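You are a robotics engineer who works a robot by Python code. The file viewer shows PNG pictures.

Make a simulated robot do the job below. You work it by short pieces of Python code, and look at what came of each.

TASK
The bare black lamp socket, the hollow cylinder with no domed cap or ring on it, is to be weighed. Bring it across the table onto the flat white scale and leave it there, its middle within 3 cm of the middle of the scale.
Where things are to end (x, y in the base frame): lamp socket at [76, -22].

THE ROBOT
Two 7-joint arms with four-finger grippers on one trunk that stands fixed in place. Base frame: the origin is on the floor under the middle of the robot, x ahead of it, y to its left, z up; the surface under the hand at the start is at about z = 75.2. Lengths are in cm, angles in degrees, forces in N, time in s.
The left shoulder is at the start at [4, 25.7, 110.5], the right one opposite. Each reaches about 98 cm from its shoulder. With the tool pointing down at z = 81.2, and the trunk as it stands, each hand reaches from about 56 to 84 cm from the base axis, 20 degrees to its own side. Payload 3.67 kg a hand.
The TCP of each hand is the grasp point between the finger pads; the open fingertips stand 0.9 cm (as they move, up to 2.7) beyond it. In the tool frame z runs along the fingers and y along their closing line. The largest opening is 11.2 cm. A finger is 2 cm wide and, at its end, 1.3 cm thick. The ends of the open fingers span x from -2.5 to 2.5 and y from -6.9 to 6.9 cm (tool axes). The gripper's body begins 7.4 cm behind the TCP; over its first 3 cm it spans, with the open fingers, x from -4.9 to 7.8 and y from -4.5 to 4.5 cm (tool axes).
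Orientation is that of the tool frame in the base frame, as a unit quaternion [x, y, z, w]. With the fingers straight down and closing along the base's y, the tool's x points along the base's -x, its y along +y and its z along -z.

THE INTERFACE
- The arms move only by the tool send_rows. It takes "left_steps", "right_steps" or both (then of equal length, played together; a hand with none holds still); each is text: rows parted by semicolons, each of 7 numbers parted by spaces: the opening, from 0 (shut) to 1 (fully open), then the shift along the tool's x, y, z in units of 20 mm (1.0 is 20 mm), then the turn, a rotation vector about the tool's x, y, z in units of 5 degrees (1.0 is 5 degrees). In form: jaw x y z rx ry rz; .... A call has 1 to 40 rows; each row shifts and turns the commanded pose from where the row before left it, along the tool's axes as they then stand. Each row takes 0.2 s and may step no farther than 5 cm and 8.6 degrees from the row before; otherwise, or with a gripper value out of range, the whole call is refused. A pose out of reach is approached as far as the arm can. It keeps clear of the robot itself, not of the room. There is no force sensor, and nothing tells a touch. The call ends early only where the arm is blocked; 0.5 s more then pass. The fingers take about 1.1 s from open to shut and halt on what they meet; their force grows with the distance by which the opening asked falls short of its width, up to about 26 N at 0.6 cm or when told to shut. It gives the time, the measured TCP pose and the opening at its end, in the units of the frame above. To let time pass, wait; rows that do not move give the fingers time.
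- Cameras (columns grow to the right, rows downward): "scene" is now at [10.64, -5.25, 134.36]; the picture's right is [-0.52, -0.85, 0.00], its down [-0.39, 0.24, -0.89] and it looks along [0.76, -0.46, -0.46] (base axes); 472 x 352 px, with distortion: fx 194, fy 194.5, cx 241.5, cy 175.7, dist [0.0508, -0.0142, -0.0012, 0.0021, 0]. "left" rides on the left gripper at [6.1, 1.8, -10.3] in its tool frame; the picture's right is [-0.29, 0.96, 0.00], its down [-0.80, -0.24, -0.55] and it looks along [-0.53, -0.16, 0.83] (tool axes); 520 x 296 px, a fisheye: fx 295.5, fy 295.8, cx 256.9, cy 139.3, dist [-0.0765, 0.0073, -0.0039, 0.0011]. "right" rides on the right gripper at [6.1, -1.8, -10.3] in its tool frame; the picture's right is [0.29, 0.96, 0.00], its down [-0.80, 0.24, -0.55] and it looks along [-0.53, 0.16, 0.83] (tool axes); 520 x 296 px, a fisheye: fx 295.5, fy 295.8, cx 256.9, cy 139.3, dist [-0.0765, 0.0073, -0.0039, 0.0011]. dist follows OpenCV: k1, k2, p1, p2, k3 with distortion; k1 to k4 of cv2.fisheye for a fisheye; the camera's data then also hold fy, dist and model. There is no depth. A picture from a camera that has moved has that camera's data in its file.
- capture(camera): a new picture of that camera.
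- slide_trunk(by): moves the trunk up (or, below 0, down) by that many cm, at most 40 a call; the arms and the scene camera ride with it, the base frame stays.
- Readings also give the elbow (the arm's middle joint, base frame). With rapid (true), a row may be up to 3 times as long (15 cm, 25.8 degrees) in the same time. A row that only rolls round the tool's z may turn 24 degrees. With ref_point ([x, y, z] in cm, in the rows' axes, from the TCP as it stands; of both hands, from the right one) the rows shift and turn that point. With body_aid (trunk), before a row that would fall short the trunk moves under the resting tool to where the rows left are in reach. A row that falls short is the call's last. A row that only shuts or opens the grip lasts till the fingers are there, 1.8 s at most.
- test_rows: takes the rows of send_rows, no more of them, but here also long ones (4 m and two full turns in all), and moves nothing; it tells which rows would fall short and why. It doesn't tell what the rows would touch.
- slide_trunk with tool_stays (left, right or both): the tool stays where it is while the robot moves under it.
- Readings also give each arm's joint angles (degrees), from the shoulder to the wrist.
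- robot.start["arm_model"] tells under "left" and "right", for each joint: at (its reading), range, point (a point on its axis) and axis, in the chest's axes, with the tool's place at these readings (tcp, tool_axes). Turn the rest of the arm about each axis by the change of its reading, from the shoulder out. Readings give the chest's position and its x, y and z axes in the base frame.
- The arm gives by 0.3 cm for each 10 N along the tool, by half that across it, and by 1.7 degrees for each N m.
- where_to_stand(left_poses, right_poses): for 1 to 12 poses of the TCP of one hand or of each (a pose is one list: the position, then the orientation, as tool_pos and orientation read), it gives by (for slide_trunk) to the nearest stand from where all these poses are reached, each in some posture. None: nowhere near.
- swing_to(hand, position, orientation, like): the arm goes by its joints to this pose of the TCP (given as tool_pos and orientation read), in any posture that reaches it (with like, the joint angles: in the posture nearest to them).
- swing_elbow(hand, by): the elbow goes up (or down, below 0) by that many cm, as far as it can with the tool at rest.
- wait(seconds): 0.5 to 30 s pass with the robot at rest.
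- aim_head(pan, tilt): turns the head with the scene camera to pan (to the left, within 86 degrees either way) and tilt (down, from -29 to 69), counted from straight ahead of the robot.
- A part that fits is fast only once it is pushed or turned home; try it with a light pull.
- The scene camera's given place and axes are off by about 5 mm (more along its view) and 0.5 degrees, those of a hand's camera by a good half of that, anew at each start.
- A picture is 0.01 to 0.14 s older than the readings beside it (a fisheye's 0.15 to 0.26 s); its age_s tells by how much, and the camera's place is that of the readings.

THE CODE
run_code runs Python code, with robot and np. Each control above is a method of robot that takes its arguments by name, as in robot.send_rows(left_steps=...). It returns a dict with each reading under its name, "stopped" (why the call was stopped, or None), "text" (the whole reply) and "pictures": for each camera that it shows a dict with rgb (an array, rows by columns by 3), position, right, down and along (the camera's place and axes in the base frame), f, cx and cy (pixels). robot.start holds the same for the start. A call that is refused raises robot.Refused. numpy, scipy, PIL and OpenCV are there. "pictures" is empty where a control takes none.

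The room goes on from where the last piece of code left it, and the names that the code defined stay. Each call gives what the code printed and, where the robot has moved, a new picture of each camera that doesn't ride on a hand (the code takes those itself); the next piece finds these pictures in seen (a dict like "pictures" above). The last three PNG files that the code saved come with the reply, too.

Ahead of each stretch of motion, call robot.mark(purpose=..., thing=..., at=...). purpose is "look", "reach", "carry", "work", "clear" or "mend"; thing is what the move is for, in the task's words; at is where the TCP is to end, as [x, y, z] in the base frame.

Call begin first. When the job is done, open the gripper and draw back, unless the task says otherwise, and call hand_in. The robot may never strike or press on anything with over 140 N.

Request:
begin()

```text
The code runs in /workdir/runs/start0.
t: 0.0
left_tool_pos: [50.0, -9.01, 105.77]
left_orientation: [0.0, 1.0, 0.001, 0.0]
left_width: 11.22
left_joint angles: [96.7, 8.4, -73.3, 85.2, -84.8, 108.0, -101.4]
left_elbow: [38.65, 27.68, 115.59]
right_tool_pos: [45.78, -53.26, 107.81]
right_orientation: [0.0, 1.0, 0.001, -0.002]
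right_width: 11.21
right_joint angles: [3.5, 108.4, 10.3, 100.0, 110.7, -99.6, 12.9]
right_elbow: [6.44, -58.71, 122.35]
trunk travel left (down, up): [-22.5, 28.9]
chest position: [0.46, -0.26, 110.38]
chest axes: [[1.0, 0.0002, -0.0041], [-0.0002, 1.0, 0.0024], [0.0041, -0.0024, 1.0]]
head pan, tilt: [-31.4, 27.2]
at 0 s; pictures: scene
```

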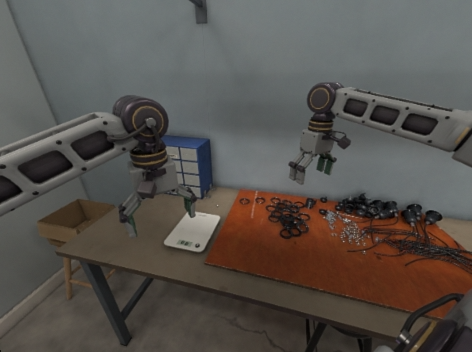

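```python
from PIL import Image
import cv2, json
def save(p,name,scale=1,crop=None):
    im=Image.fromarray(np.asarray(p['rgb']).astype(np.uint8))
    if crop: im=im.crop(crop)
    im=im.resize((int(im.width*scale),int(im.height*scale)),Image.LANCZOS)
    im.save(name)
print(robot.start.keys())
print({k:v for k,v in robot.start.items() if k not in ('pictures',)})
s=robot.capture(camera='scene')['pictures']['scene']
l=robot.capture(camera='left')['pictures']['left']
r=robot.capture(camera='right')['pictures']['right']
for p in (s,l,r): print({k:v for k,v in p.items() if k!='rgb'})
save(s,'s.png',5,(220,160,472,290))
save(l,'l.png',2.5)
save(r,'r.png',2.5)
```

```text
dict_keys(['stopped', 'text', 't', 'left_tool_pos', 'left_orientation', 'left_width', 'left_joint angles', 'left_elbow', 'right_tool_pos', 'right_orientation', 'right_width', 'right_joint angles', 'right_elbow', 'trunk travel left (down, up)', 'chest position', 'chest axes', 'head pan, tilt', 'pictures', 'arm_model'])
{'stopped': None, 'text': 't: 0.0\nleft_tool_pos: [50.0, -9.01, 105.77]\nleft_orientation: [0.0, 1.0, 0.001, 0.0]\nleft_width: 11.22\nleft_joint angles: [96.7, 8.4, -73.3, 85.2, -84.8, 108.0, -101.4]\nleft_elbow: [38.65, 27.68, 115.59]\nright_tool_pos: [45.78, -53.26, 107.81]\nright_orientation: [0.0, 1.0, 0.001, -0.002]\nright_width: 11.21\nright_joint angles: [3.5, 108.4, 10.3, 100.0, 110.7, -99.6, 12.9]\nright_elbow: [6.44, -58.71, 122.35]\ntrunk travel left (down, up): [-22.5, 28.9]\nchest position: [0.46, -0.26, 110.38]\nchest axes: [[1.0, 0.0002, -0.0041], [-0.0002, 1.0, 0.0024], [0.0041, -0.0024, 1.0]]\nhead pan, tilt: [-31.4, 27.2]', 't': 0.0, 'left_tool_pos': [50.0, -9.01, 105.77], 'left_orientation': [0.0, 1.0, 0.001, 0.0], 'left_width': 11.22, 'left_joint angles': [96.7, 8.4, -73.3,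 85.2, -84.8, 108.0, -101.4], 'left_elbow': [38.65, 27.68, 115.59], 'right_tool_pos': [45.78, -53.26, 107.81], 'right_orientation': [0.0, 1.0, 0.001, -0.002], 'right_width': 11.21, 'right_joint angles': [3.5, 108.4, 10.3, 100.0, 110.7, -99.6, 12.9], 'right_elbow': [6.44, -58.71, 122.35], 'trunk travel left (down, up)': [-22.5, 28.9], 'chest position': [0.46, -0.26, 110.38], 'chest axes': [[1.0, 0.0002, -0.0041], [-0.0002, 1.0, 0.0024], [0.0041, -0.0024, 1.0]], 'head pan, tilt': [-31.4, 27.2], 'arm_model': {'left': {'at': [96.68, 8.39, -73.26, 85.23, -84.76, 108.0, -101.36], 'range': [[-66.0, 170.0], [-23.0, 147.0], [-147.0, 147.0], [2.0, 144.0], [-164.0, 164.0], [-115.0, 115.0], [-172.0, 172.0]], 'point': [[3.55, 18.38, 0.06], [3.55, 25.92, 0.04], [13.9, 27.46, 1.3], [38.4, 28.0, 5.21], [43.91, 16.82, 9.52], [48.94, -8.48, 18.05], [48.98, -8.5, 12.55]], 'axis': [[0.0, -1.0, 0.0024], [-0.1205, 0.0024, 0.9927], [-0.9821, -0.1461, -0.1188], [0.1571, -0.2873, -0.9449], [-0.1852, 0.9312, -0.3139], [0.9804, 0.1971, 0.0064], [-0.0073, 0.0039, 1.0]], 'slides': [False, False, False, False, False, False, False], 'tcp': [49.1, -8.57, -4.1], 'tool_axes': [[-1.0, -0.0002, -0.0073], [-0.0002, 1.0, -0.0039], [0.0073, -0.0039, -1.0]]}, 'right': {'at': [3.47, 108.44, 10.28, 100.02, 110.72, -99.63, 12.89], 'range': [[-66.0, 170.0], [-23.0, 147.0], [-147.0, 147.0], [2.0, 144.0], [-164.0, 164.0], [-115.0, 115.0], [-172.0, 172.0]], 'point': [[3.55, -17.84, 0.15], [3.55, -25.38, 0.17], [3.33, -35.38, 3.52], [5.97, -58.51, 12.1], [18.72, -58.68, 15.46], [44.79, -52.67, 20.17], [44.83, -52.69, 14.67]], 'axis': [[0.0, -1.0, 0.0024], [-0.9979, -0.0001, -0.0646], [-0.0205, -0.9479, 0.318], [-0.2384, 0.3135, 0.9192], [0.9597, 0.2211, 0.1735], [0.2235, -0.9747, 0.0055], [0.0073, -0.0039, -1.0]], 'slides':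 [False, False, False, False, False, False, False], 'tcp': [44.95, -52.76, -1.98], 'tool_axes': [[-1.0, -0.0006, -0.0073], [-0.0005, 1.0, -0.0039], [0.0073, -0.0039, -1.0]]}}}
{'position': array([ 10.64,  -5.25, 134.36]), 'right': array([-5.202e-01, -8.540e-01,  1.000e-04]), 'down': array([-0.394 ,  0.24  , -0.8872]), 'along': array([ 0.7577, -0.4616, -0.4614]), 'f': 194.0, 'cx': 241.5, 'cy': 175.7, 'fy': 194.5, 'dist': array([ 0.0508, -0.0142, -0.0012,  0.0021,  0.    ]), 'model': 'radial', 'age_s': 0.023}
{'position': array([ 43.94,  -7.34, 116.19]), 'right': array([2.882e-01, 9.576e-01, 1.000e-04]), 'down': array([ 0.7976, -0.2401,  0.5533]), 'along': array([ 0.5299, -0.1593, -0.8329]), 'f': 295.5, 'cx': 256.9, 'cy': 139.3, 'fy': 295.8, 'dist': array([-0.0765,  0.0073, -0.0039,  0.0011]), 'model': 'fisheye', 'age_s': 0.236}
{'position': array([ 39.79, -55.04, 118.03]), 'right': array([-0.2895,  0.9572,  0.0016]), 'down': array([0.7973, 0.2403, 0.5536]), 'along': array([ 0.5296,  0.1615, -0.8328]), 'f': 295.5, 'cx': 256.9, 'cy': 139.3, 'fy': 295.8, 'dist': array([-0.0765,  0.0073, -0.0039,  0.0011]), 'model': 'fisheye', 'age_s': 0.205}
at 0 s; pictures: s.png, l.png, r.png
```

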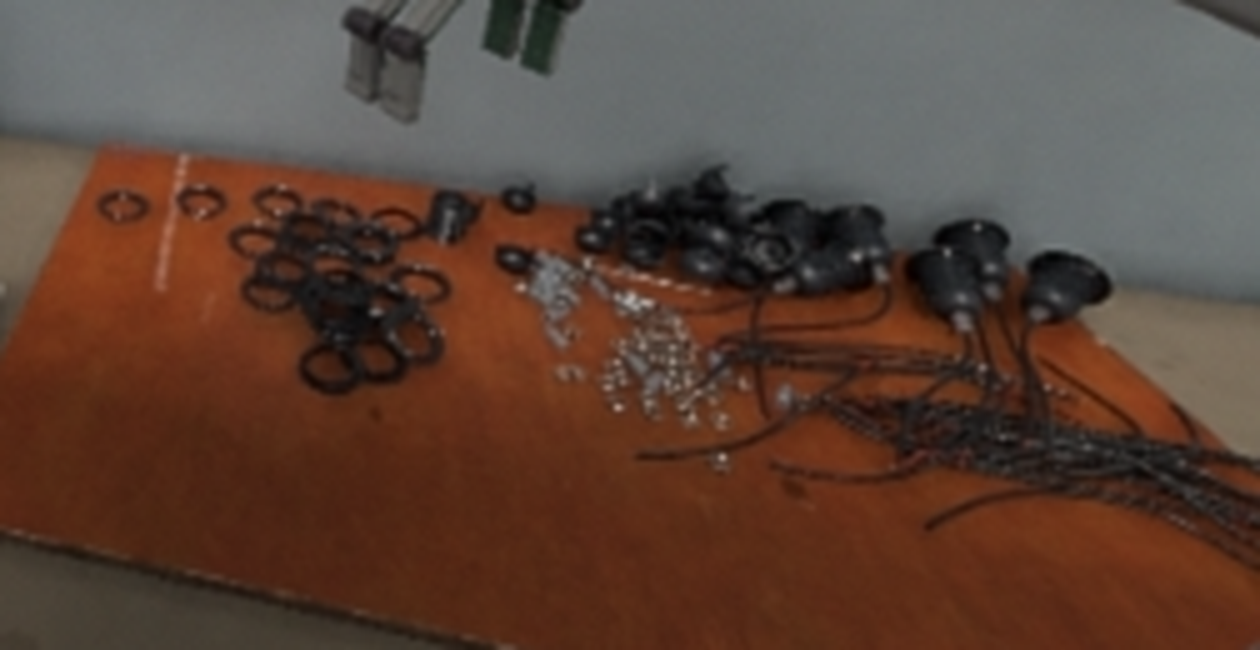

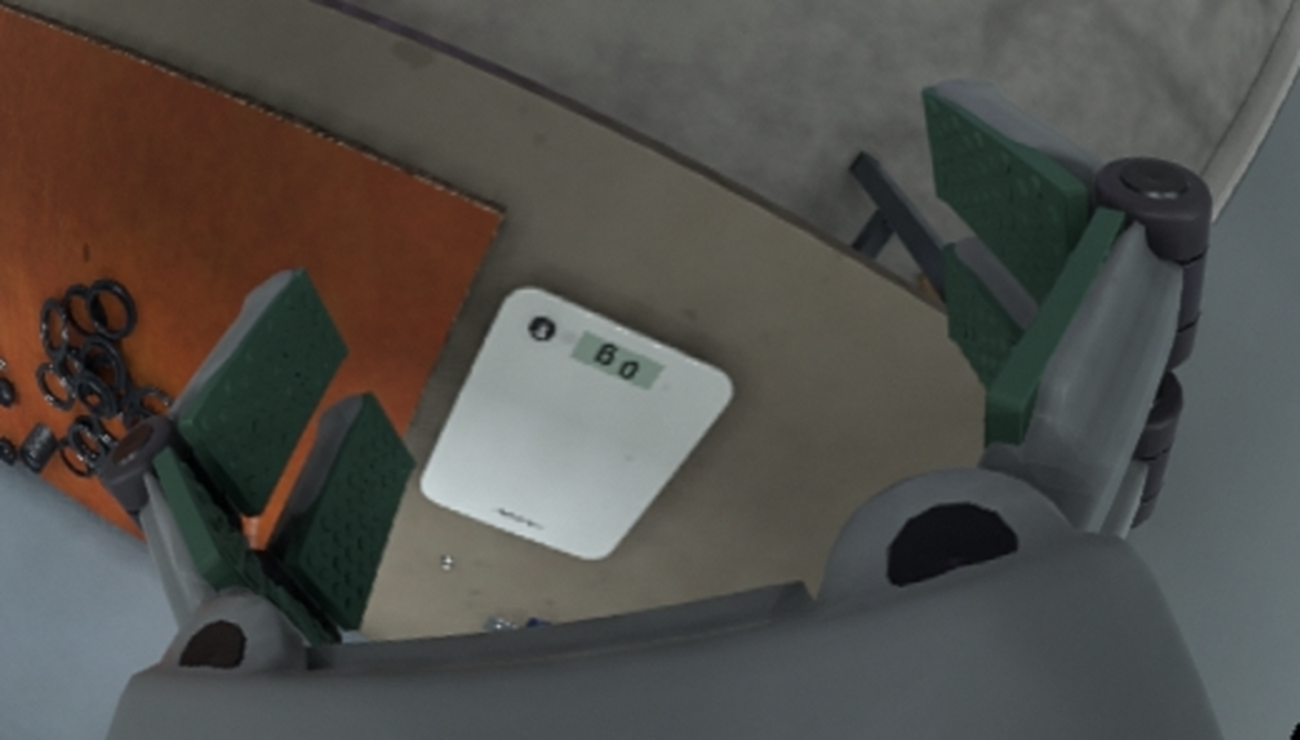

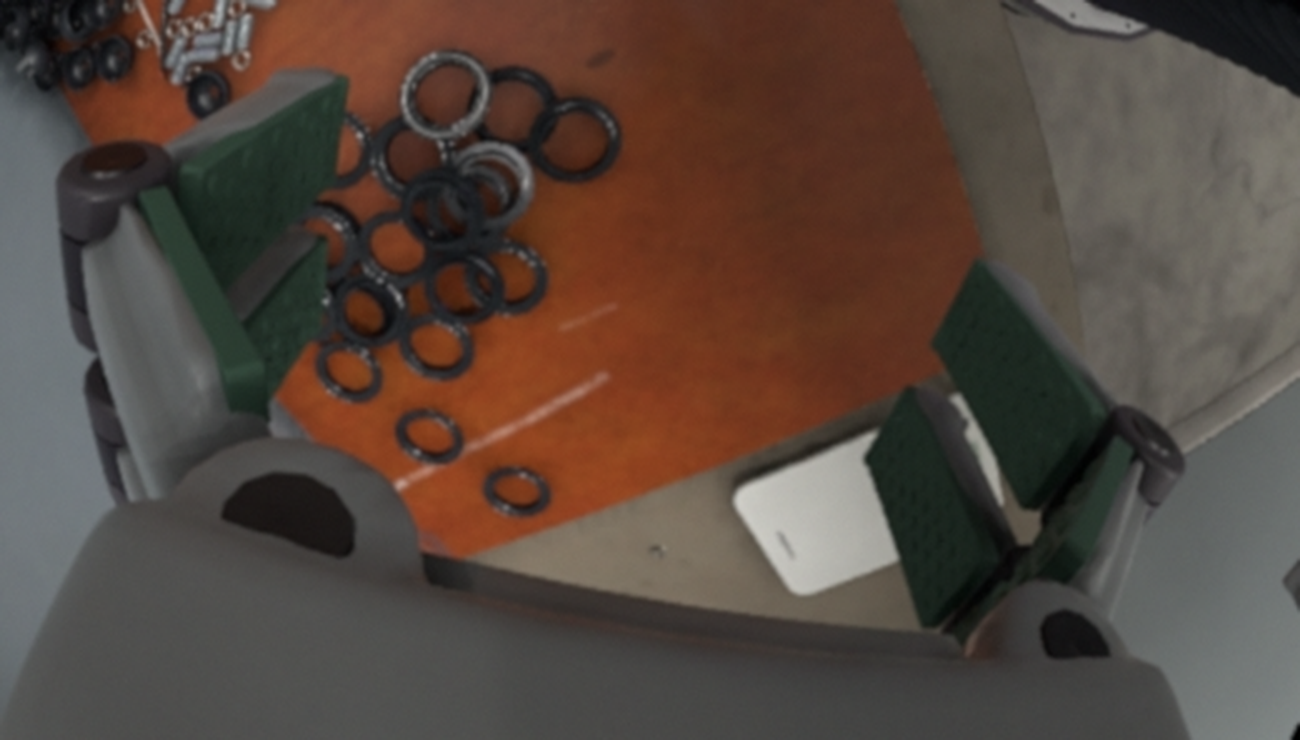

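```python
from scipy.spatial.transform import Rotation as Rot
def ray(p,u,v):
    K=np.array([[p['f'],0,p['cx']],[0,p['fy'],p['cy']],[0,0,1.]])
    pt=np.array([[[u,v]]],float)
    if p['model']=='fisheye': n=cv2.fisheye.undistortPoints(pt,K,np.array(p['dist'],float))[0,0]
    else: n=cv2.undistortPoints(pt,K,np.array(p['dist'],float))[0,0]
    d=n[0]*p['right']+n[1]*p['down']+p['along']
    return d/np.linalg.norm(d)
def onz(p,u,v,z):
    d=ray(p,u,v); return p['position']+d*(z-p['position'][2])/d[2]
def proj(p,X):
    X=np.atleast_2d(np.array(X,float))-p['position']
    C=np.stack([X@p['right'],X@p['down'],X@p['along']],1)
    K=np.array([[p['f'],0,p['cx']],[0,p['fy'],p['cy']],[0,0,1.]])
    if p['model']=='fisheye': o=cv2.fisheye.projectPoints(C[None],np.zeros(3),np.zeros(3),K,np.array(p['dist'],float))[0]
    else: o=cv2.projectPoints(C,np.zeros(3),np.zeros(3),K,np.array(p['dist'],float))[0]
    return o.reshape(-1,2)
def tri(obs):
    A=np.zeros((3,3));b=np.zeros(3)
    for p,u,v in obs:
        d=ray(p,u,v);M=np.eye(3)-np.outer(d,d);A+=M;b+=M@p['position']
    X=np.linalg.solve(A,b)
    return X,[np.round(proj(p,X)[0]-[u,v],1) for p,u,v in obs]
print(onz(s,310,203,77.5), onz(l,15,179,77.5))
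print(tri([(s,310,203),(l,15,179)]))
for u,v in [(525,287),(738,385),(600,562),(418,490)]:
    print(onz(l,u/2.5,v/2.5,77))
print('ring',tri([(s,244.2,200.7),(r,517/2.5-.3,491/2.5-.3)]))
print('ring',tri([(s,259.8,199.9),(r,430/2.5-.3,436/2.5-.3)]))
print('cap',tri([(s,220+513/5-.4,160+258/5-.4),(r,209/2.5-.3,93/2.5-.3)]))
save(s,'s.png',16,(290,185,340,222))
save(l,'l.png',12,(0,140,70,205))
save(s,'s2.png',8,(140,170,240,270))
```

```text
[ 61.24787733 -75.90827238  77.5       ] [ 62.21266204 -79.20969688  77.5       ]
(array([ 60.8806576 , -75.1383323 ,  78.93814472]), [array([-0. , -1.6]), array([ 0.7, -2.8])])
[ 62.50657507 -20.40532876  77.        ]
[73.50905438 -9.58973164 77.        ]
[ 88.1209234  -24.26739126  77.        ]
[ 76.5061901  -35.34513749  77.        ]
ring (array([ 85.50061189, -52.51083884,  72.99140234]), [array([-0.1, -0.2]), array([ 0. , -0.6])])
ring (array([ 82.28786286, -60.81132589,  72.37918479]), [array([-0.1, -0.1]), array([-0. , -0.4])])
cap (array([ 57.18370075, -82.24971768,  72.40449508]), [array([1.4, 0.4]), array([1.2, 3.1])])
at 0 s; pictures: s.png, l.png, s2.png
```

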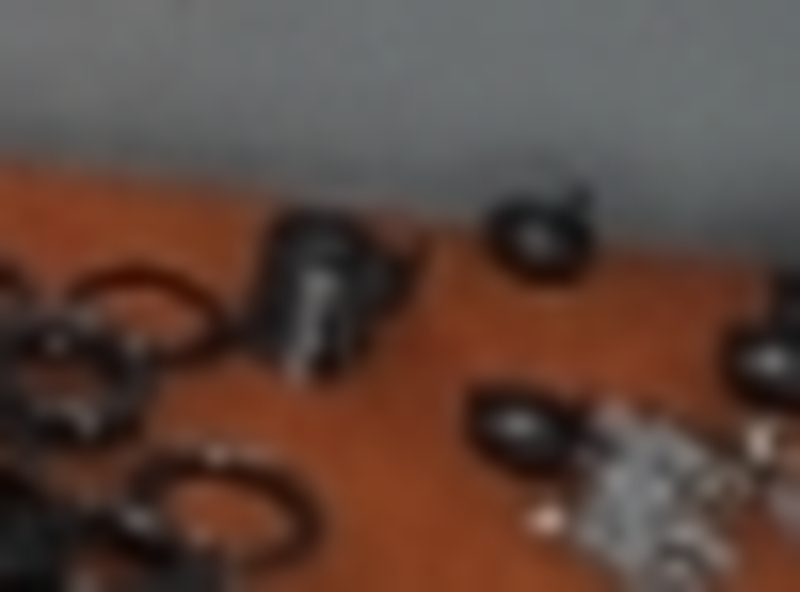

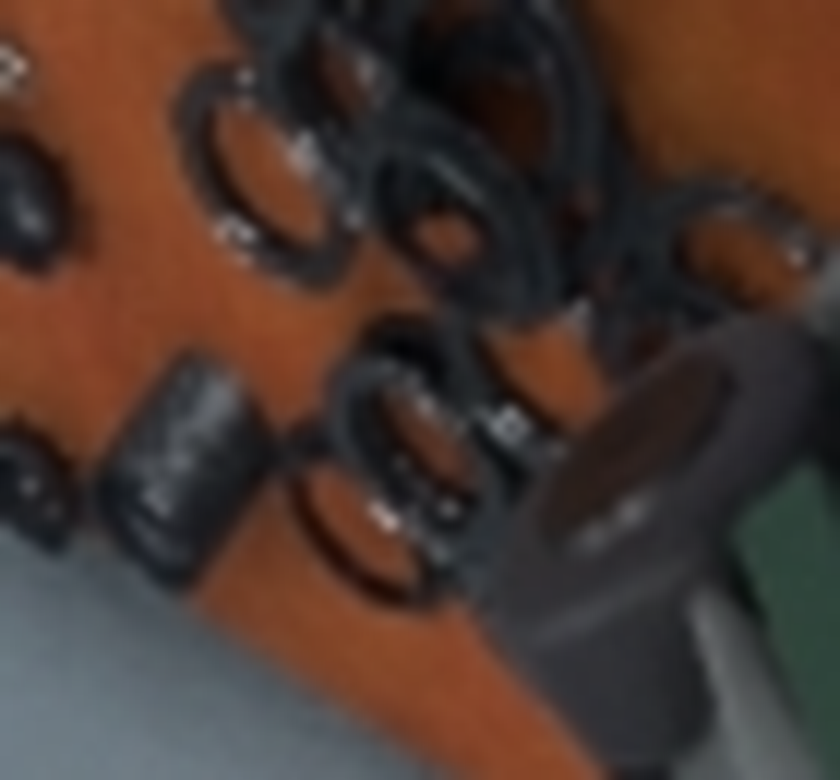

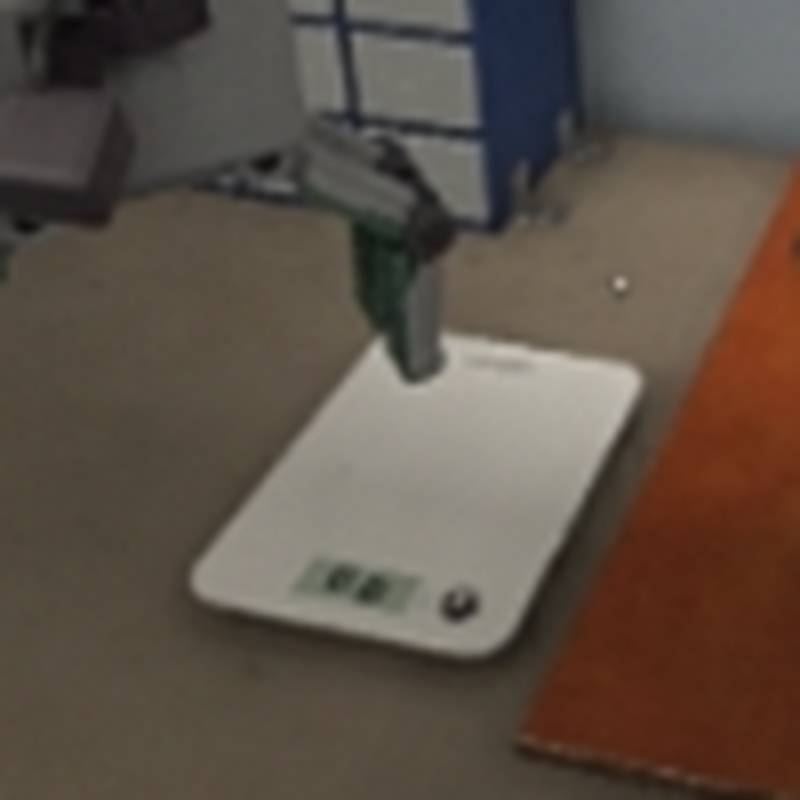

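```python
def S(u,v,k=5,o=(220,160)): return (o[0]+u/k-0.5,o[1]+v/k-0.5)
for n,(u,v) in dict(matcorner=(102,145),e1=(300,168),e2=(560,203),e3=(1130,290),e0=(10,130)).items():
    print(n,onz(s,*S(u,v),75.5).round(1))
S2=lambda u,v:S(u,v,16,(290,185))
for n,(u,v,z) in dict(sock_bot_front=(300,382,75.7),sock_top=(318,235,81),ringL=(150,315,76),cap1=(540,240,76.8),cap2=(520,430,76.8),blob=(390,280,76.8)).items():
    print(n,onz(s,*S2(u,v),z).round(1))
L2=lambda u,v:S(u,v,12,(0,140))
for n,(u,v,z) in dict(sock_bot=(228,405,75.7),sock_top=(143,530,81),ring=(365,520,76),cap1=(25,490,76.8),cap2=(25,200,76.8)).items():
    print('L',n,onz(l,*L2(u,v),z).round(1))
S3=lambda u,v:S(u,v,8,(140,170))
R1=lambda u,v:S(u,v,2.5,(0,0))
print('button',tri([(s,*S3(460,602)),(l,*R1(541,328))]))
print('matcorner',tri([(s,*S3(518,742)),(l,*R1(503,211))]))
print('screw',tri([(s,*S3(620,285)),(l,*R1(447,562)),(r,*R1(657,549))]))
print('screw',tri([(l,*R1(447,562)),(r,*R1(657,549))]))
print('logo',tri([(s,*S3(500,362)),(l,*R1(518,517)),(r,*R1(786,545))]))
print('logo',tri([(l,*R1(518,517)),(r,*R1(786,545))]))
print('stain',tri([(s,*S(376,413)),(l,*R1(86,252)),(r,*R1(601,59))]))
print('stain',tri([(l,*R1(86,252)),(r,*R1(601,59))]))

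def Rtool(yaw,tilt):
    # yaw: heading in which the fingers lean; tilt from straight down
    R0=np.array([[-1,0,0],[0,1,0],[0,0,-1.]])
    return Rot.from_euler('z',yaw,degrees=True)*Rot.from_euler('y',-tilt,degrees=True)*Rot.from_matrix(R0)
for yaw in (-45,):
  for tilt in (0,15,25,35,45):
    q=Rtool(yaw,tilt).as_quat()
    try:
        o=robot.where_to_stand(right_poses=[[63,-79,78.5,*q]])
        print(yaw,tilt,Rtool(yaw,tilt).as_matrix()[:,2].round(2),o['text'])
    except Exception as e: print(e)
```

```text
matcorner [ 94.  -54.9  75.5]
e1 [ 78.3 -71.3  75.5]
e2 [ 59.1 -90.   75.5]
e3 [  24.5 -121.3   75.5]
e0 [102.7 -47.3  75.5]
sock_bot_front [ 60.2 -73.9  75.7]
sock_top [ 60.4 -73.8  81. ]
ringL [ 64.7 -72.2  76. ]
cap1 [ 60.5 -85.   76.8]
cap2 [ 54.4 -76.3  76.8]
blob [ 61.5 -79.1  76.8]
L sock_bot [ 61.9 -78.4  75.7]
L sock_top [ 61.4 -76.3  81. ]
L ring [ 65.5 -75.4  76. ]
L cap1 [ 61.4 -89.5  76.8]
L cap2 [ 55.  -79.7  76.8]
button (array([ 64.15388821, -19.13870093,  78.69304424]), [array([ 1.6, -1.8]), array([ 4.3, -3.4])])
matcorner (array([ 57.0429837 , -19.05832306,  76.90745859]), [array([ 1.8, -1.9]), array([ 4.7, -3.2])])
screw (array([ 88.35212   , -38.70370269,  73.78373019]), [array([ 2. , -0.7]), array([ 3.7, -0.2]), array([1.2, 0. ])])
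screw (array([ 87.68006398, -39.21067564,  74.39429755]), [array([0. , 0.2]), array([ 0. , -0.2])])
logo (array([ 82.73789992, -28.52745946,  75.59054088]), [array([ 2.5, -0.8]), array([5. , 0.3]), array([ 1.3, -0.6])])
logo (array([ 82.03809659, -29.21766906,  76.25951749]), [array([0.2, 1. ]), array([ 0.2, -0.9])])
stain (array([ 48.33954235, -54.4891661 ,  75.0041086 ]), [array([ 2.7, -1.6]), array([ 3.7, -0.8]), array([3.2, 0.8])])
stain (array([ 48.08784571, -54.9711057 ,  75.71251704]), [array([0.1, 0.6]), array([ 0.3, -0.7])])
-45 0 [ 0.  0. -1.] by: None
-45 15 [ 0.18 -0.18 -0.97] by: None
-45 25 [ 0.3  -0.3  -0.91] by: -10.0
-45 35 [ 0.41 -0.41 -0.82] by: -10.0
-45 45 [ 0.5  -0.5  -0.71] by: -10.0
at 0 s; pictures: scene
```

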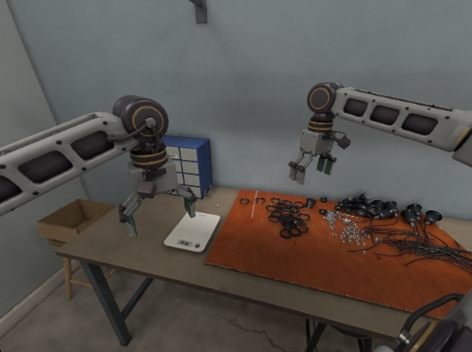

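```python
def pose(o,h='right'): return np.array(o[h+'_tool_pos'],float),Rot.from_quat(o[h+'_orientation'])
def rows_from(poses,p0,R0):
    out=[];p,R=np.array(p0,float),R0
    for j,pp,RR in poses:
        d=R.inv().apply(np.array(pp)-p)/2.0
        w=(R.inv()*RR).as_rotvec(degrees=True)/5.0
        out.append(' '.join(f'{x:.4f}' for x in [j,*d,*w])); p,R=np.array(pp,float),RR
    return '; '.join(out)
cur=robot.start
p0,R0=pose(cur)
for tilt in (18,22,25,28,32,36,40):
    Rg=Rtool(-42,tilt); g=np.array([61.8,-77.5,79.0])
    pre=g-Rg.as_matrix()[:,2]*10
    poses=[(0.7,pre,Rg),(0.7,g,Rg),(0,g+[-2,2,10],Rg),(0,[76,-22,88],Rtool(0,tilt)),(0,[76,-22,80.5],Rtool(0,tilt))]
    o=robot.test_rows(right_steps=rows_from(poses,p0,R0))
    print(tilt,o['text'])
    print('   ',robot.where_to_stand(right_poses=[[*pp,*RR.as_quat()] for j,pp,RR in poses])['text'])
```

```text
18 right hand would fall short: row 4, 5 (row 4: joint 1, 2 at its end (1 is at the shoulder); short by 4.5 cm and 3.0 degrees; another posture of the arm reaches the last pose; with body_aid the robot looks for a place from which the rows are in reach)
    by: 0.0
22 right hand would fall short: row 4, 5 (row 4: joint 1, 2 at its end (1 is at the shoulder); short by 2.8 cm and 2.0 degrees; another posture of the arm reaches the last pose; with body_aid the robot looks for a place from which the rows are in reach)
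    by: 0.0
25 right hand would fall short: row 4, 5 (row 4: joint 1, 2 at its end (1 is at the shoulder); short by 1.8 cm and 1.0 degrees; another posture of the arm reaches the last pose; with body_aid the robot looks for a place from which the rows are in reach)
    by: 0.0
28 right hand would fall short: row 4, 5 (row 4: joint 1, 2 at its end (1 is at the shoulder); short by 0.7 cm and 0.0 degrees; another posture of the arm reaches the last pose; with body_aid the robot looks for a place from which the rows are in reach)
    by: 0.0
32 right hand would fall short: row 5 (row 5: joint 1, 2 at its end (1 is at the shoulder); short by 6.3 cm and 0.0 degrees; another posture of the arm reaches the last pose; with body_aid the robot looks for a place from which the rows are in reach)
    by: -10.0
36 every row is in reach
    by: 0.0
40 every row is in reach
    by: -10.0
at 0 s; pictures: scene
```

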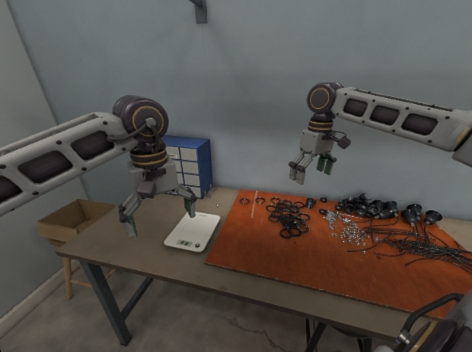

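```python
from scipy.optimize import least_squares
am=robot.start['arm_model']['right']
chest_p=np.array(robot.start['chest position']); chest_R=np.array(robot.start['chest axes']).T
rng_=np.array(am['range'])
def fk(q,dz=0):
    R=np.eye(3);t=np.zeros(3);pts=[]
    for i in range(7):
        a=np.array(am['axis'][i]);a=a/np.linalg.norm(a);c=np.array(am['point'][i])
        pts.append(R@c+t)
        Ri=Rot.from_rotvec(a*np.radians(q[i]-am['at'][i])).as_matrix()
        t=R@(c-Ri@c)+t;R=R@Ri
    P=R@np.array(am['tcp'])+t;A=R@np.array(am['tool_axes']).T
    W=lambda x:chest_R@x+chest_p+[0,0,dz]
    return W(P),Rot.from_matrix(chest_R@A),[W(x) for x in pts]
P,A,pts=fk(am['at']);print(P,A.as_quat(),np.round(pts,1))
def ik(p,R,q0,w=0.01,ez=None,dz=0):
    def f(q):
        P,A,pts=fk(q,dz)
        e=[*(P-p),*((A*R.inv()).as_rotvec()*30),*(w*(q-q0)*0.1)]
        if ez is not None: e.append(0.3*(pts[3][2]-ez))
        return e
    o=least_squares(f,np.clip(q0,rng_[:,0]+2,rng_[:,1]-2),bounds=(rng_[:,0]+1,rng_[:,1]-1))
    P,A,pts=fk(o.x,dz)
    return o.x,np.linalg.norm(P-p),pts[3]
np.set_printoptions(suppress=True,precision=2,linewidth=160)
g=np.array([61.8,-77.5,79.0])
for tilt in (20,25,30):
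    Rg=Rtool(-42,tilt)
    for nm,p,R in (('pre',g-Rg.as_matrix()[:,2]*12,Rg),('g',g,Rg),('place',np.array([76,-22,80.5]),Rtool(0,tilt))):
        for ez in (100,106,112,118):
            q,e,el=ik(p,R,np.array([75,55,70,50,90,-80,0.]),ez=ez)
            print(tilt,nm,q.round(0),round(e,2),el.round(1))
```

```text
[ 45.412434 -53.006258 108.089081] [-3.74607989e-04  9.99998368e-01 -7.49127191e-04  1.60050427e-03] [[  4.  -18.1 110.5]
 [  4.  -25.6 110.5]
 [  3.8 -35.6 113.8]
 [  6.5 -58.8 122.3]
 [ 19.3 -59.  125.6]
 [ 45.3 -53.  130.2]
 [ 45.4 -53.  124.7]]
20 pre [ 40.  64. -12.  68.  49. -91.  25.] 0.0 [ 16.8 -56.8 100. ]
20 pre [ 56.  75. -44.  68.  67. -81.  31.] 0.0 [ 14.9 -58.9 106. ]
20 pre [ 103.   78. -105.   68.   83.  -72.   34.] 0.0 [ 14.4 -59.3 112. ]
20 pre [ 132.   72. -146.   68.   96.  -64.   34.] 0.06 [ 15.1 -58.5 116.8]
20 g [ 48.  60. -32.  50.  55. -73.  22.] 0.0 [ 19.9 -55.4 100. ]
20 g [ 72.  68. -79.  50.  80. -63.  26.] 0.0 [ 19.7 -56.9 106. ]
20 g [ 102.   64. -132.   50.  106.  -52.   26.] 0.0 [ 21.6 -56.2 112. ]
20 g [ 78.  41.   8.   3.   0. -68.   0.] 2.99 [ 30.2 -49.1 108. ]
20 place [ 68.  32. -67.  70.  58. -77.  35.] 0.0 [ 33.6 -41.8 100. ]
20 place [ 82.  34. -89.  70.  72. -68.  39.] 0.0 [ 34.5 -42.8 106. ]
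20 place [  95.   32. -112.   70.   87.  -58.   41.] 0.0 [ 35.3 -41.9 112. ]
20 place [ 107.   25. -134.   70.  106.  -47.   40.] 0.0 [ 36.  -38.6 118. ]
25 pre [ 29.  68.  -8.  76.  52. -85.  30.] 0.0 [ 13.5 -58.  100. ]
25 pre [ 44.  79. -36.  76.  66. -76.  36.] 0.0 [ 12.  -59.7 106. ]
25 pre [ 111.   82. -114.   76.   78.  -67.   39.] 0.0 [ 11.8 -60.  112. ]
25 pre [ 135.   78. -146.   75.   86.  -62.   40.] 0.19 [ 12.5 -59.6 115.3]
25 g [ 43.  64. -33.  57.  56. -68.  27.] 0.0 [ 17.6 -56.5 100. ]
25 g [ 69.  71. -77.  57.  75. -58.  32.] 0.0 [ 17.7 -57.9 106. ]
25 g [ 103.   68. -131.   57.   97.  -47.   33.] 0.0 [ 19.6 -57.3 112. ]
25 g [ 111.   65. -146.   57.  105.  -44.   32.] 0.15 [ 20.6 -56.6 114. ]
25 place [ 68.  35. -69.  75.  55. -72.  39.] 0.0 [ 32.7 -43.3 100. ]
25 place [ 81.  37. -91.  75.  68. -64.  44.] 0.0 [ 33.7 -44.2 106. ]
25 place [  95.   35. -112.   75.   80.  -54.   47.] 0.0 [ 34.6 -43.2 112. ]
25 place [ 107.   28. -133.   75.   96.  -43.   47.] 0.0 [ 35.4 -40.  118. ]
30 pre [ 17.  70.  -1.  83.  51. -79.  35.] 0.0 [ 10.7 -58.7 100. ]
30 pre [ 26.  81. -21.  83.  62. -71.  41.] 0.0 [  9.6 -60.2 106. ]
30 pre [ 127.   85. -133.   83.   73.  -62.   45.] 0.0 [  9.6 -60.5 112. ]
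30 pre [ 138.   82. -146.   82.   76.  -60.   45.] 0.4 [ 10.3 -60.2 113.5]
30 g [ 38.  67. -31.  62.  55. -63.  32.] 0.0 [ 15.6 -57.3 100. ]
30 g [ 66.  74. -76.  62.  71. -54.  37.] 0.0 [ 16.  -58.5 106. ]
30 g [ 105.   71. -132.   62.   88.  -43.   40.] 0.0 [ 17.9 -58.  112. ]
30 g [ 113.   68. -146.   62.   95.  -40.   40.] 0.12 [ 19.  -57.4 114. ]
30 place [ 67.  38. -71.  79.  52. -68.  42.] 0.0 [ 31.9 -44.6 100. ]
30 place [ 81.  39. -92.  79.  63. -60.  48.] 0.0 [ 33.  -45.3 106. ]
30 place [  95.   37. -113.   79.   73.  -50.   53.] 0.0 [ 34.  -44.3 112. ]
30 place [ 108.   30. -133.   79.   86.  -40.   56.] 0.0 [ 34.8 -41.1 118. ]
at 0 s; pictures: none, as the robot has not moved
```

```python
tilt=22
Rg=Rtool(-43,tilt); g=np.array([61.5,-77.0,80.3])
pre=g-Rg.as_matrix()[:,2]*11
q0=np.array(robot.start['right_joint angles'])
q1,e,el=ik(pre,Rg,np.array([45,68,-25,70,55,-85,28.]),ez=103)
print(pre,q1,e,el)
for a in np.linspace(0,1,11):
    P,A,pts=fk(q0+(q1-q0)*a)
    print(round(a,1),P.round(1),'wall n',round((P[0]-P[1])/2**.5,1),A.as_matrix()[:,2].round(2),'elbow',pts[3].round(1))
save(s,'s.png',3)
```

```text
[ 58.49 -74.19  90.5 ] [ 41.    71.29 -23.32  71.83  58.48 -84.52  31.88] 3.9890414662565345e-05 [ 14.46 -58.52 103.  ]
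0.0 [ 45.4 -53.  108.1] wall n 69.6 [ 0. -0. -1.] elbow [  6.5 -58.8 122.3]
0.1 [ 46.5 -56.8 107.2] wall n 73.0 [ 0.07 -0.01 -1.  ] elbow [  6.  -59.5 120.1]
0.2 [ 47.4 -60.3 106. ] wall n 76.2 [ 0.12 -0.02 -0.99] elbow [  5.9 -60.1 117.9]
0.3 [ 48.4 -63.5 104.4] wall n 79.1 [ 0.17 -0.04 -0.98] elbow [  6.  -60.5 115.6]
0.4 [ 49.3 -66.4 102.6] wall n 81.8 [ 0.2  -0.06 -0.98] elbow [  6.4 -60.7 113.4]
0.5 [ 50.4 -68.8 100.5] wall n 84.3 [ 0.23 -0.09 -0.97] elbow [  7.2 -60.8 111.3]
0.6 [ 51.6 -70.8  98.4] wall n 86.5 [ 0.25 -0.12 -0.96] elbow [  8.2 -60.7 109.2]
0.7 [ 53.  -72.3  96.2] wall n 88.6 [ 0.26 -0.15 -0.95] elbow [  9.4 -60.4 107.4]
0.8 [ 54.6 -73.4  94.1] wall n 90.5 [ 0.27 -0.18 -0.95] elbow [ 10.9 -59.9 105.7]
0.9 [ 56.4 -74.   92.2] wall n 92.2 [ 0.27 -0.22 -0.94] elbow [ 12.6 -59.3 104.2]
1.0 [ 58.5 -74.2  90.5] wall n 93.8 [ 0.27 -0.26 -0.93] elbow [ 14.5 -58.5 103. ]
at 0 s; pictures: s.png
```

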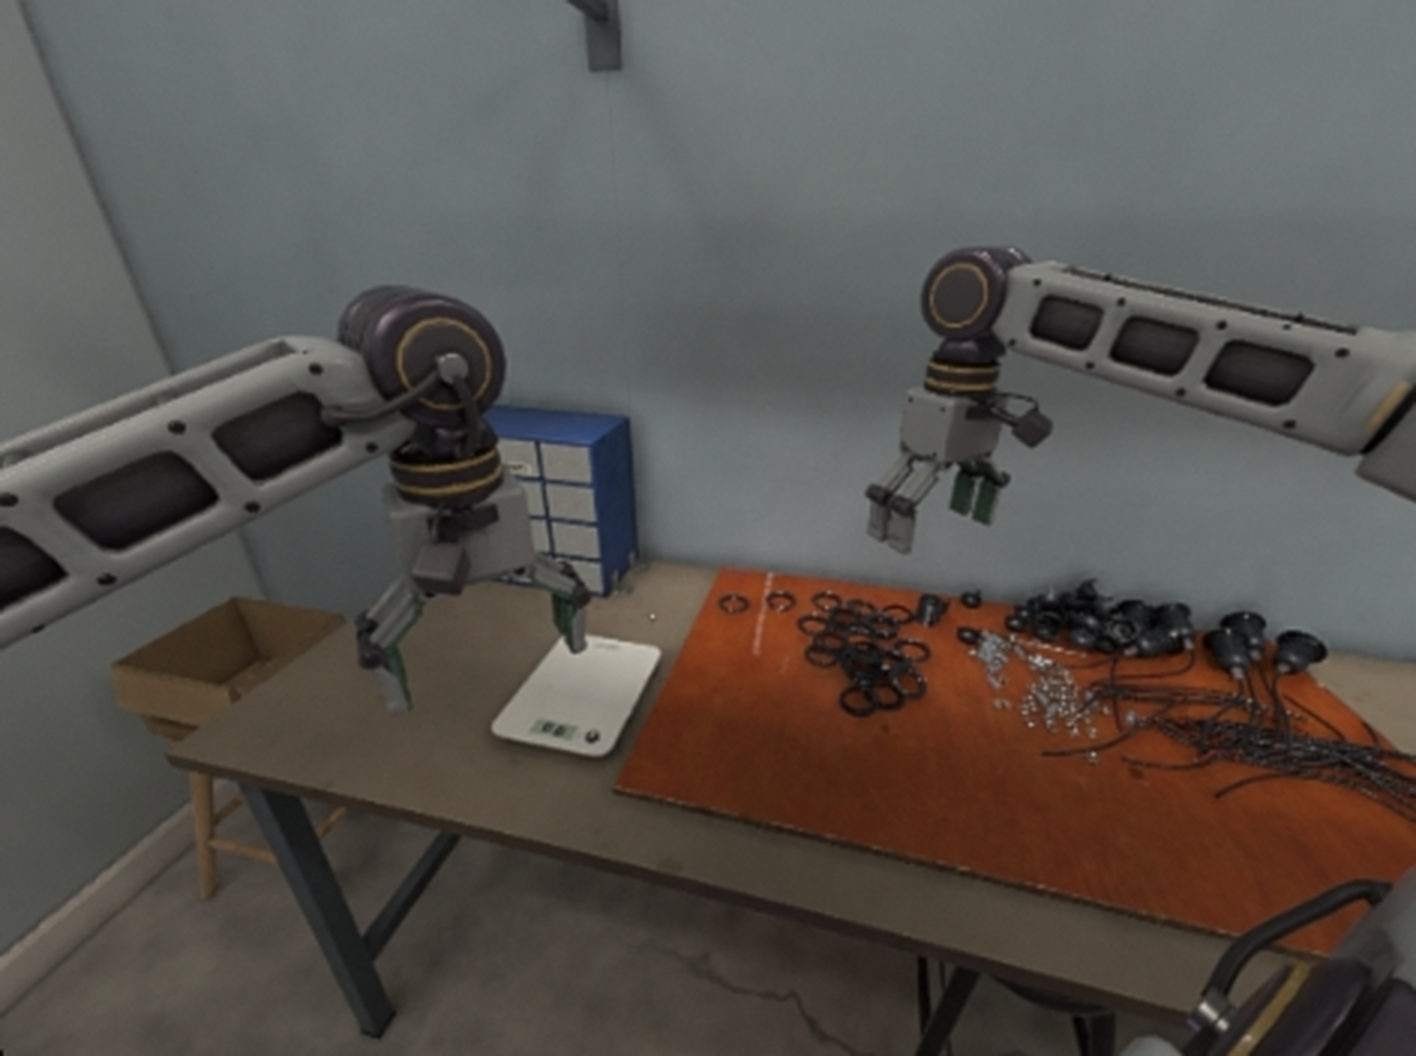

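```python
robot.mark(purpose='reach',thing='bare black lamp socket',at=[float(x) for x in g])
o=robot.swing_to(hand='right',position=[float(x) for x in pre],orientation=[float(x) for x in Rg.as_quat()],like=[float(x) for x in q1])
print(o['text']); cur=o
r1=robot.capture(camera='right')['pictures']['right']
print({k:v for k,v in r1.items() if k!='rgb'})
save(r1,'r.png',3)
```

```text
t: 3.8
left_tool_pos: [49.99, -9.01, 105.78]
left_orientation: [0.0, 1.0, 0.001, 0.0]
left_width: 11.22
left_joint angles: [96.6, 8.5, -73.3, 85.4, -84.8, 108.0, -101.3]
left_elbow: [39.27, 27.57, 115.45]
right_tool_pos: [58.44, -74.27, 90.58]
right_orientation: [0.359, 0.913, -0.07, 0.178]
right_width: 11.21
right_joint angles: [38.9, 72.2, -21.6, 73.7, 58.9, -84.6, 32.6]
right_elbow: [13.67, -58.75, 103.23]
trunk travel left (down, up): [-22.5, 28.9]
chest position: [0.53, -0.41, 110.45]
chest axes: [[1.0, 0.0, -0.0044], [0.0, 1.0, 0.0028], [0.0044, -0.0028, 1.0]]
head pan, tilt: [-31.4, 27.2]
{'position': array([ 50.18, -69.13,  97.87]), 'right': array([ 0.46,  0.88, -0.11]), 'down': array([ 0.55, -0.18,  0.81]), 'along': array([ 0.7 , -0.43, -0.57]), 'f': 295.5, 'cx': 256.9, 'cy': 139.3, 'fy': 295.8, 'dist': array([-0.08,  0.01, -0.  ,  0.  ]), 'model': 'fisheye', 'age_s': 0.188}
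at 4 s; pictures: scene, r.png
```

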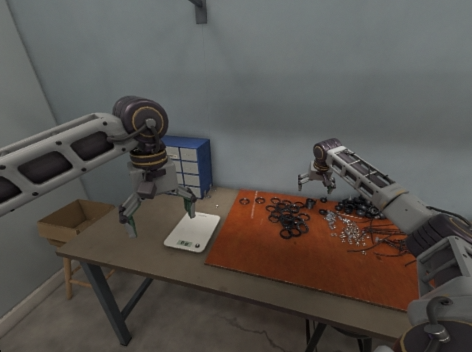

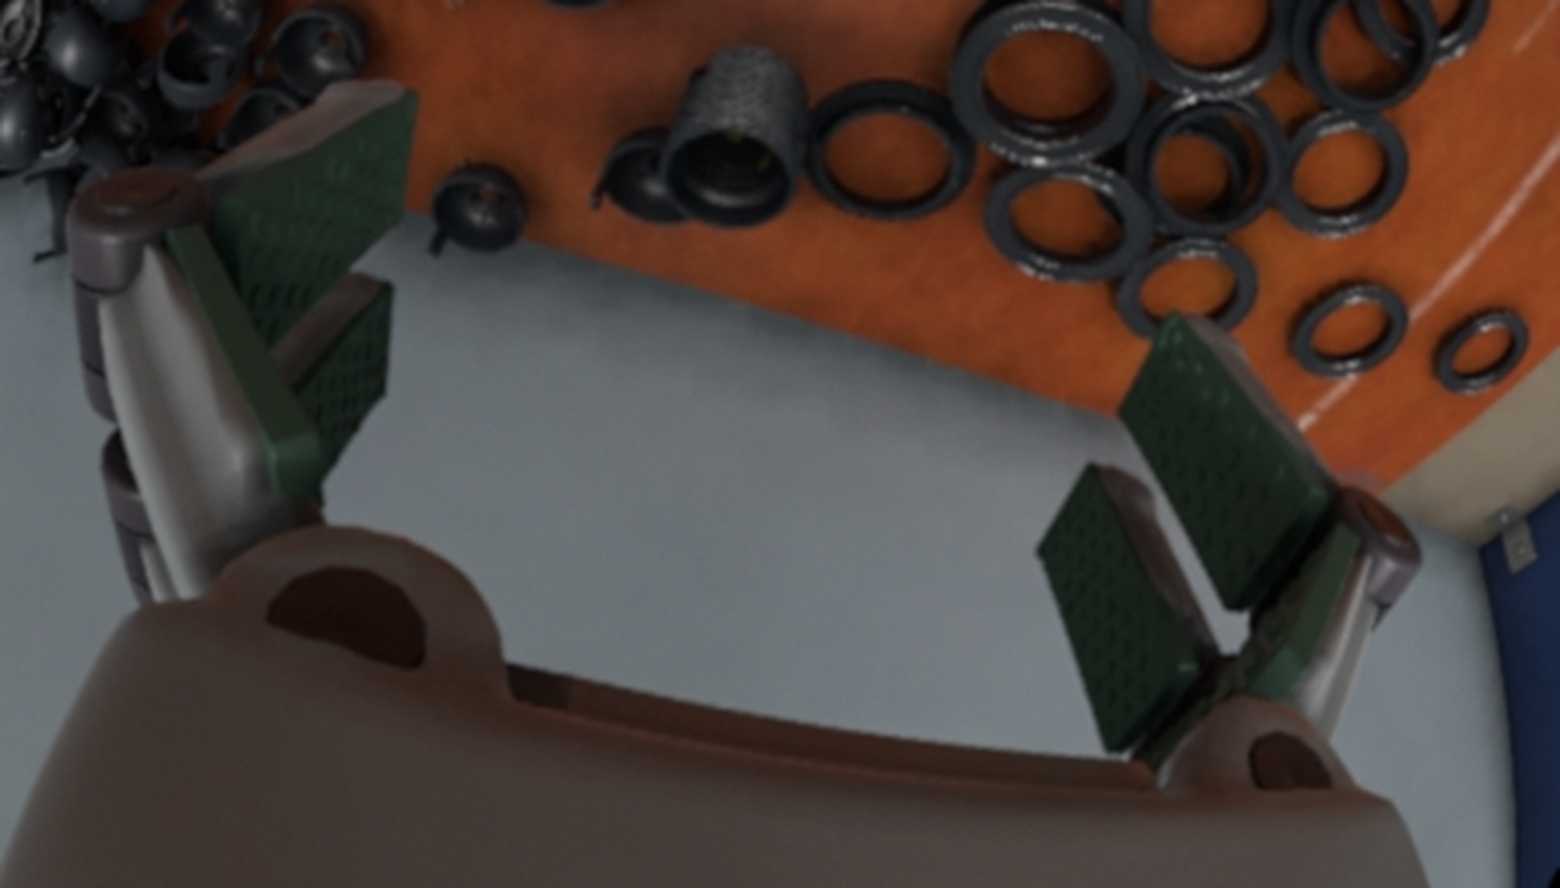

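```python
ims=[robot.capture(camera='right')['pictures']['right'] for _ in range(3)]
r1=dict(ims[-1]); r1['rgb']=np.mean([i['rgb'] for i in ims],0)
def bright(p,gam=0.6):
    q=dict(p); q['rgb']=255*(np.asarray(p['rgb'],float)/255)**gam; return q
save(bright(r1),'r.png',12,(190,0,300,90))
R3=lambda u,v:S(u,v,3,(0,0))
print('ringA',tri([(r1,*R3(1482,351)),(r,*R1(517,491))]))
print('ringB',tri([(r1,*R3(1350,329)),(r,*R1(430,436))]))
print('ringC',tri([(r1,*R3(1342,172)),(r,*R1(437,346))]))
print('ringD',tri([(r1,*R3(1187,290)),(r,*R1(349,371))]))
print('top',tri([(r1,*R3(728,177)),(l,*L2(143,530))]))
for z in (80,80.5,81,81.5,82): 
    a,b=onz(r1,*R3(662,172),z),onz(r1,*R3(794,182),z)
    print(z,onz(r1,*R3(728,177),z),np.linalg.norm(a-b))
print(onz(r1,*R3(755,47),75.5))
```

```text
ringA (array([ 82.76, -52.67,  75.76]), [array([-0.1,  0.4]), array([ 0.2, -0.2])])
ringB (array([ 79.25, -60.41,  75.65]), [array([-0.1,  0.4]), array([ 0.1, -0.2])])
ringC (array([ 70.52, -60.89,  75.82]), [array([-0. ,  0.3]), array([ 0.1, -0.2])])
ringD (array([ 75.03, -67.5 ,  75.56]), [array([-0.1,  0.4]), array([ 0.1, -0.2])])
top (array([ 62.05, -78.9 ,  79.67]), [array([0. , 0.2]), array([-0., -0.])])
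80 [ 61.82 -78.72  80.  ] 3.5042240332554573
80.5 [ 61.49 -78.45  80.5 ] 3.4061763546528923
81 [ 61.16 -78.18  81.  ] 3.308128676050334
81.5 [ 60.84 -77.91  81.5 ] 3.2100809974477755
82 [ 60.51 -77.65  82.  ] 3.112033318845217
[ 60.61 -77.92  75.5 ]
at 4 s; pictures: r.png
```

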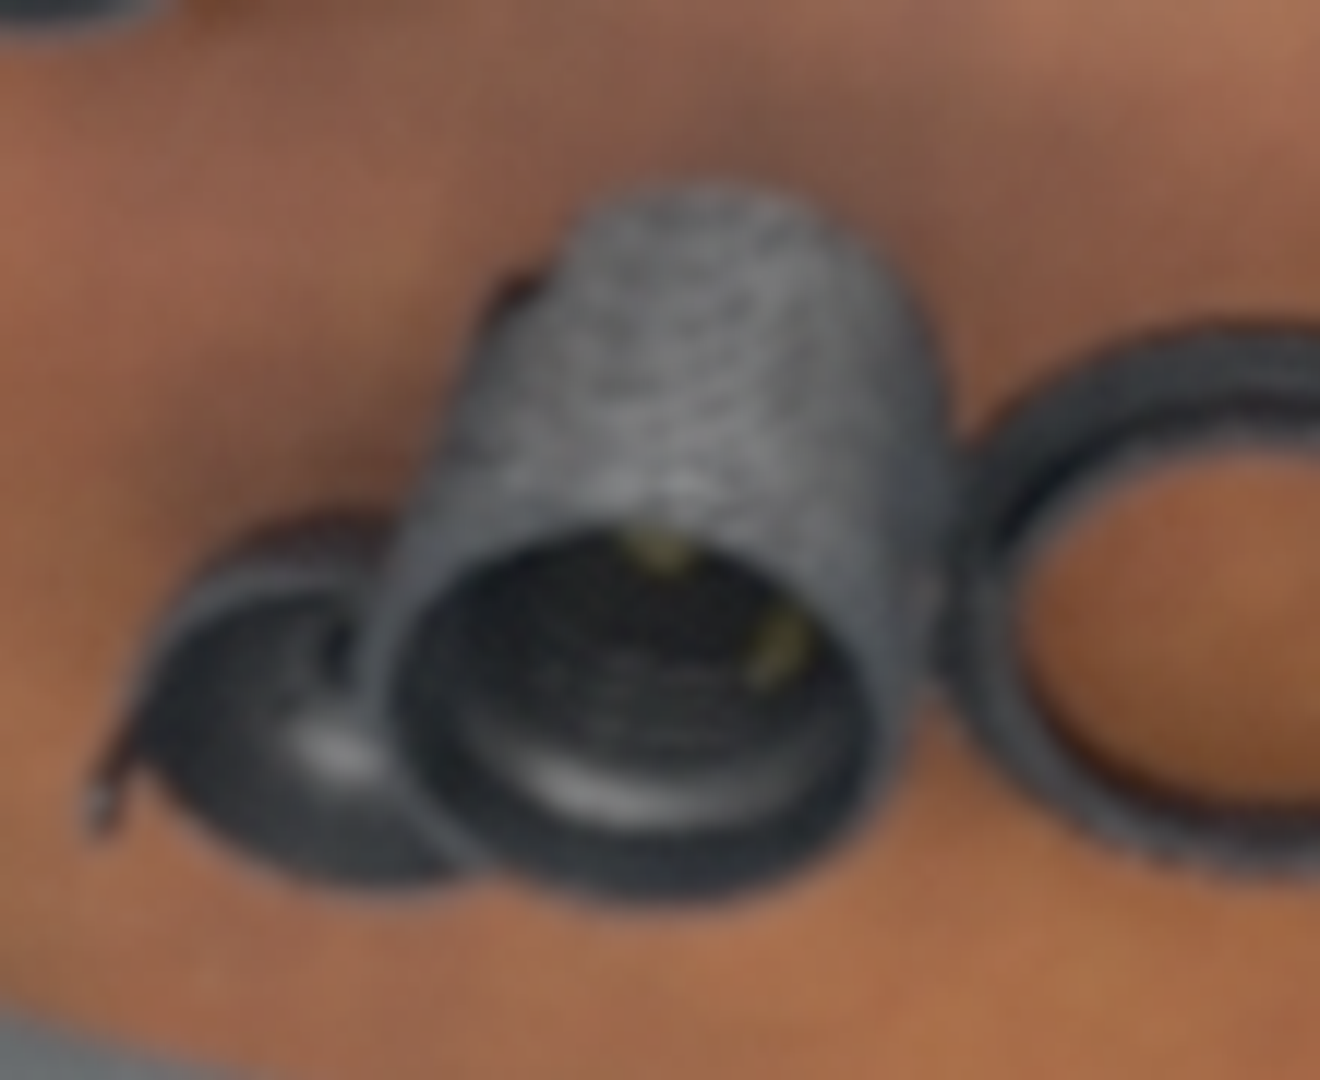

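```python
from PIL import ImageDraw
C=lambda u,v:S(u,v,12,(190,0))
rim=[C(*x) for x in [(355,690),(385,790),(480,870),(660,915),(800,880),(880,800),(908,730)]]
inner=[C(*x) for x in [(385,690),(450,590),(620,525),(780,590),(878,730)]]
side=[C(*x) for x in [(950,400),(935,620),(400,520),(460,370)]]
basef=[C(*x) for x in [(720,178),(620,200),(820,215),(890,280)]]
def circ(c,rad,z,n=200):
    a=np.linspace(0,2*np.pi,n);return np.stack([c[0]+rad*np.cos(a),c[1]+rad*np.sin(a),np.full(n,z)],1)
def res(x):
    cx,cy,zt,rad,ri=x;e=[]
    for u,v in rim: e.append(np.linalg.norm(onz(r1,u,v,zt)[:2]-[cx,cy])-rad)
    for u,v in inner: e.append(np.linalg.norm(onz(r1,u,v,zt)[:2]-[cx,cy])-ri)
    for u,v in basef: e.append(0.5*(np.linalg.norm(onz(r1,u,v,75.25)[:2]-[cx,cy])-rad))
    for u,v in side:
        d=ray(r1,u,v)[:2];d/=np.linalg.norm(d);w=np.array([cx,cy])-r1['position'][:2]
        e.append(abs(d[0]*w[1]-d[1]*w[0])-rad)
    return e
f=least_squares(res,[62,-79,80,1.8,1.6]);print(f.x,np.round(f.fun,2))
cx,cy,zt,rad,ri=f.x
im=Image.fromarray(bright(r1)['rgb'].astype(np.uint8)).crop((190,0,300,90)).resize((1320,1080),Image.LANCZOS)
d=ImageDraw.Draw(im)
for z in (75.25,zt):
    P=(proj(r1,circ((cx,cy),rad,z))+0.5-[190,0])*12
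    d.line([tuple(x) for x in P],fill=(0,255,0),width=1)
im.save('r.png')
for z in (76,76.5,77):
    print('cap',z,onz(r1,*C(340,720),z),onz(r1,*C(145,730),z),onz(r1,*C(95,800),z))
print('ring',onz(r1,*R3(890,150),75.7),onz(r1,*R3(806,150),75.7))
print('bigring',onz(r1,*R3(1048,80),76.5),onz(r1,*R3(952,80),76.5))
print('cap1',onz(r1,*R3(480,207),76.3))
print('wall',onz(r1,*R3(560,252),75.2),onz(r1,*R3(1100,412),75.2))
print('L',proj(l,[[cx,cy,75.25],[cx,cy,zt]]),L2(228,405),L2(143,530))
```

```text
[ 62.28 -79.12  79.38   1.88   1.64] [ 0.01  0.04 -0.   -0.03 -0.05 -0.05  0.03  0.04 -0.08  0.02 -0.05  0.07  0.05 -0.02  0.   -0.05 -0.03  0.09  0.03 -0.03]
cap 76 [ 63.56 -83.15  76.  ] [ 62.94 -84.74  76.  ] [ 63.41 -85.61  76.  ]
cap 76.5 [ 63.25 -82.83  76.5 ] [ 62.65 -84.39  76.5 ] [ 63.1  -85.23  76.5 ]
cap 77 [ 62.94 -82.51  77.  ] [ 62.36 -84.03  77.  ] [ 62.8  -84.85  77.  ]
ring [ 65.52 -75.73  75.7 ] [ 64.58 -78.18  75.7 ]
bigring [ 64.03 -70.22  76.5 ] [ 63.19 -72.85  76.5 ]
cap1 [ 61.62 -89.45  76.3 ]
wall [ 65.49 -89.01  75.2 ] [ 81.94 -72.24  75.2 ]
L [[ 19.05 173.86]
 [ 12.04 183.7 ]] (18.5, 173.25) (11.416666666666666, 183.66666666666666)
at 4 s; pictures: r.png
```

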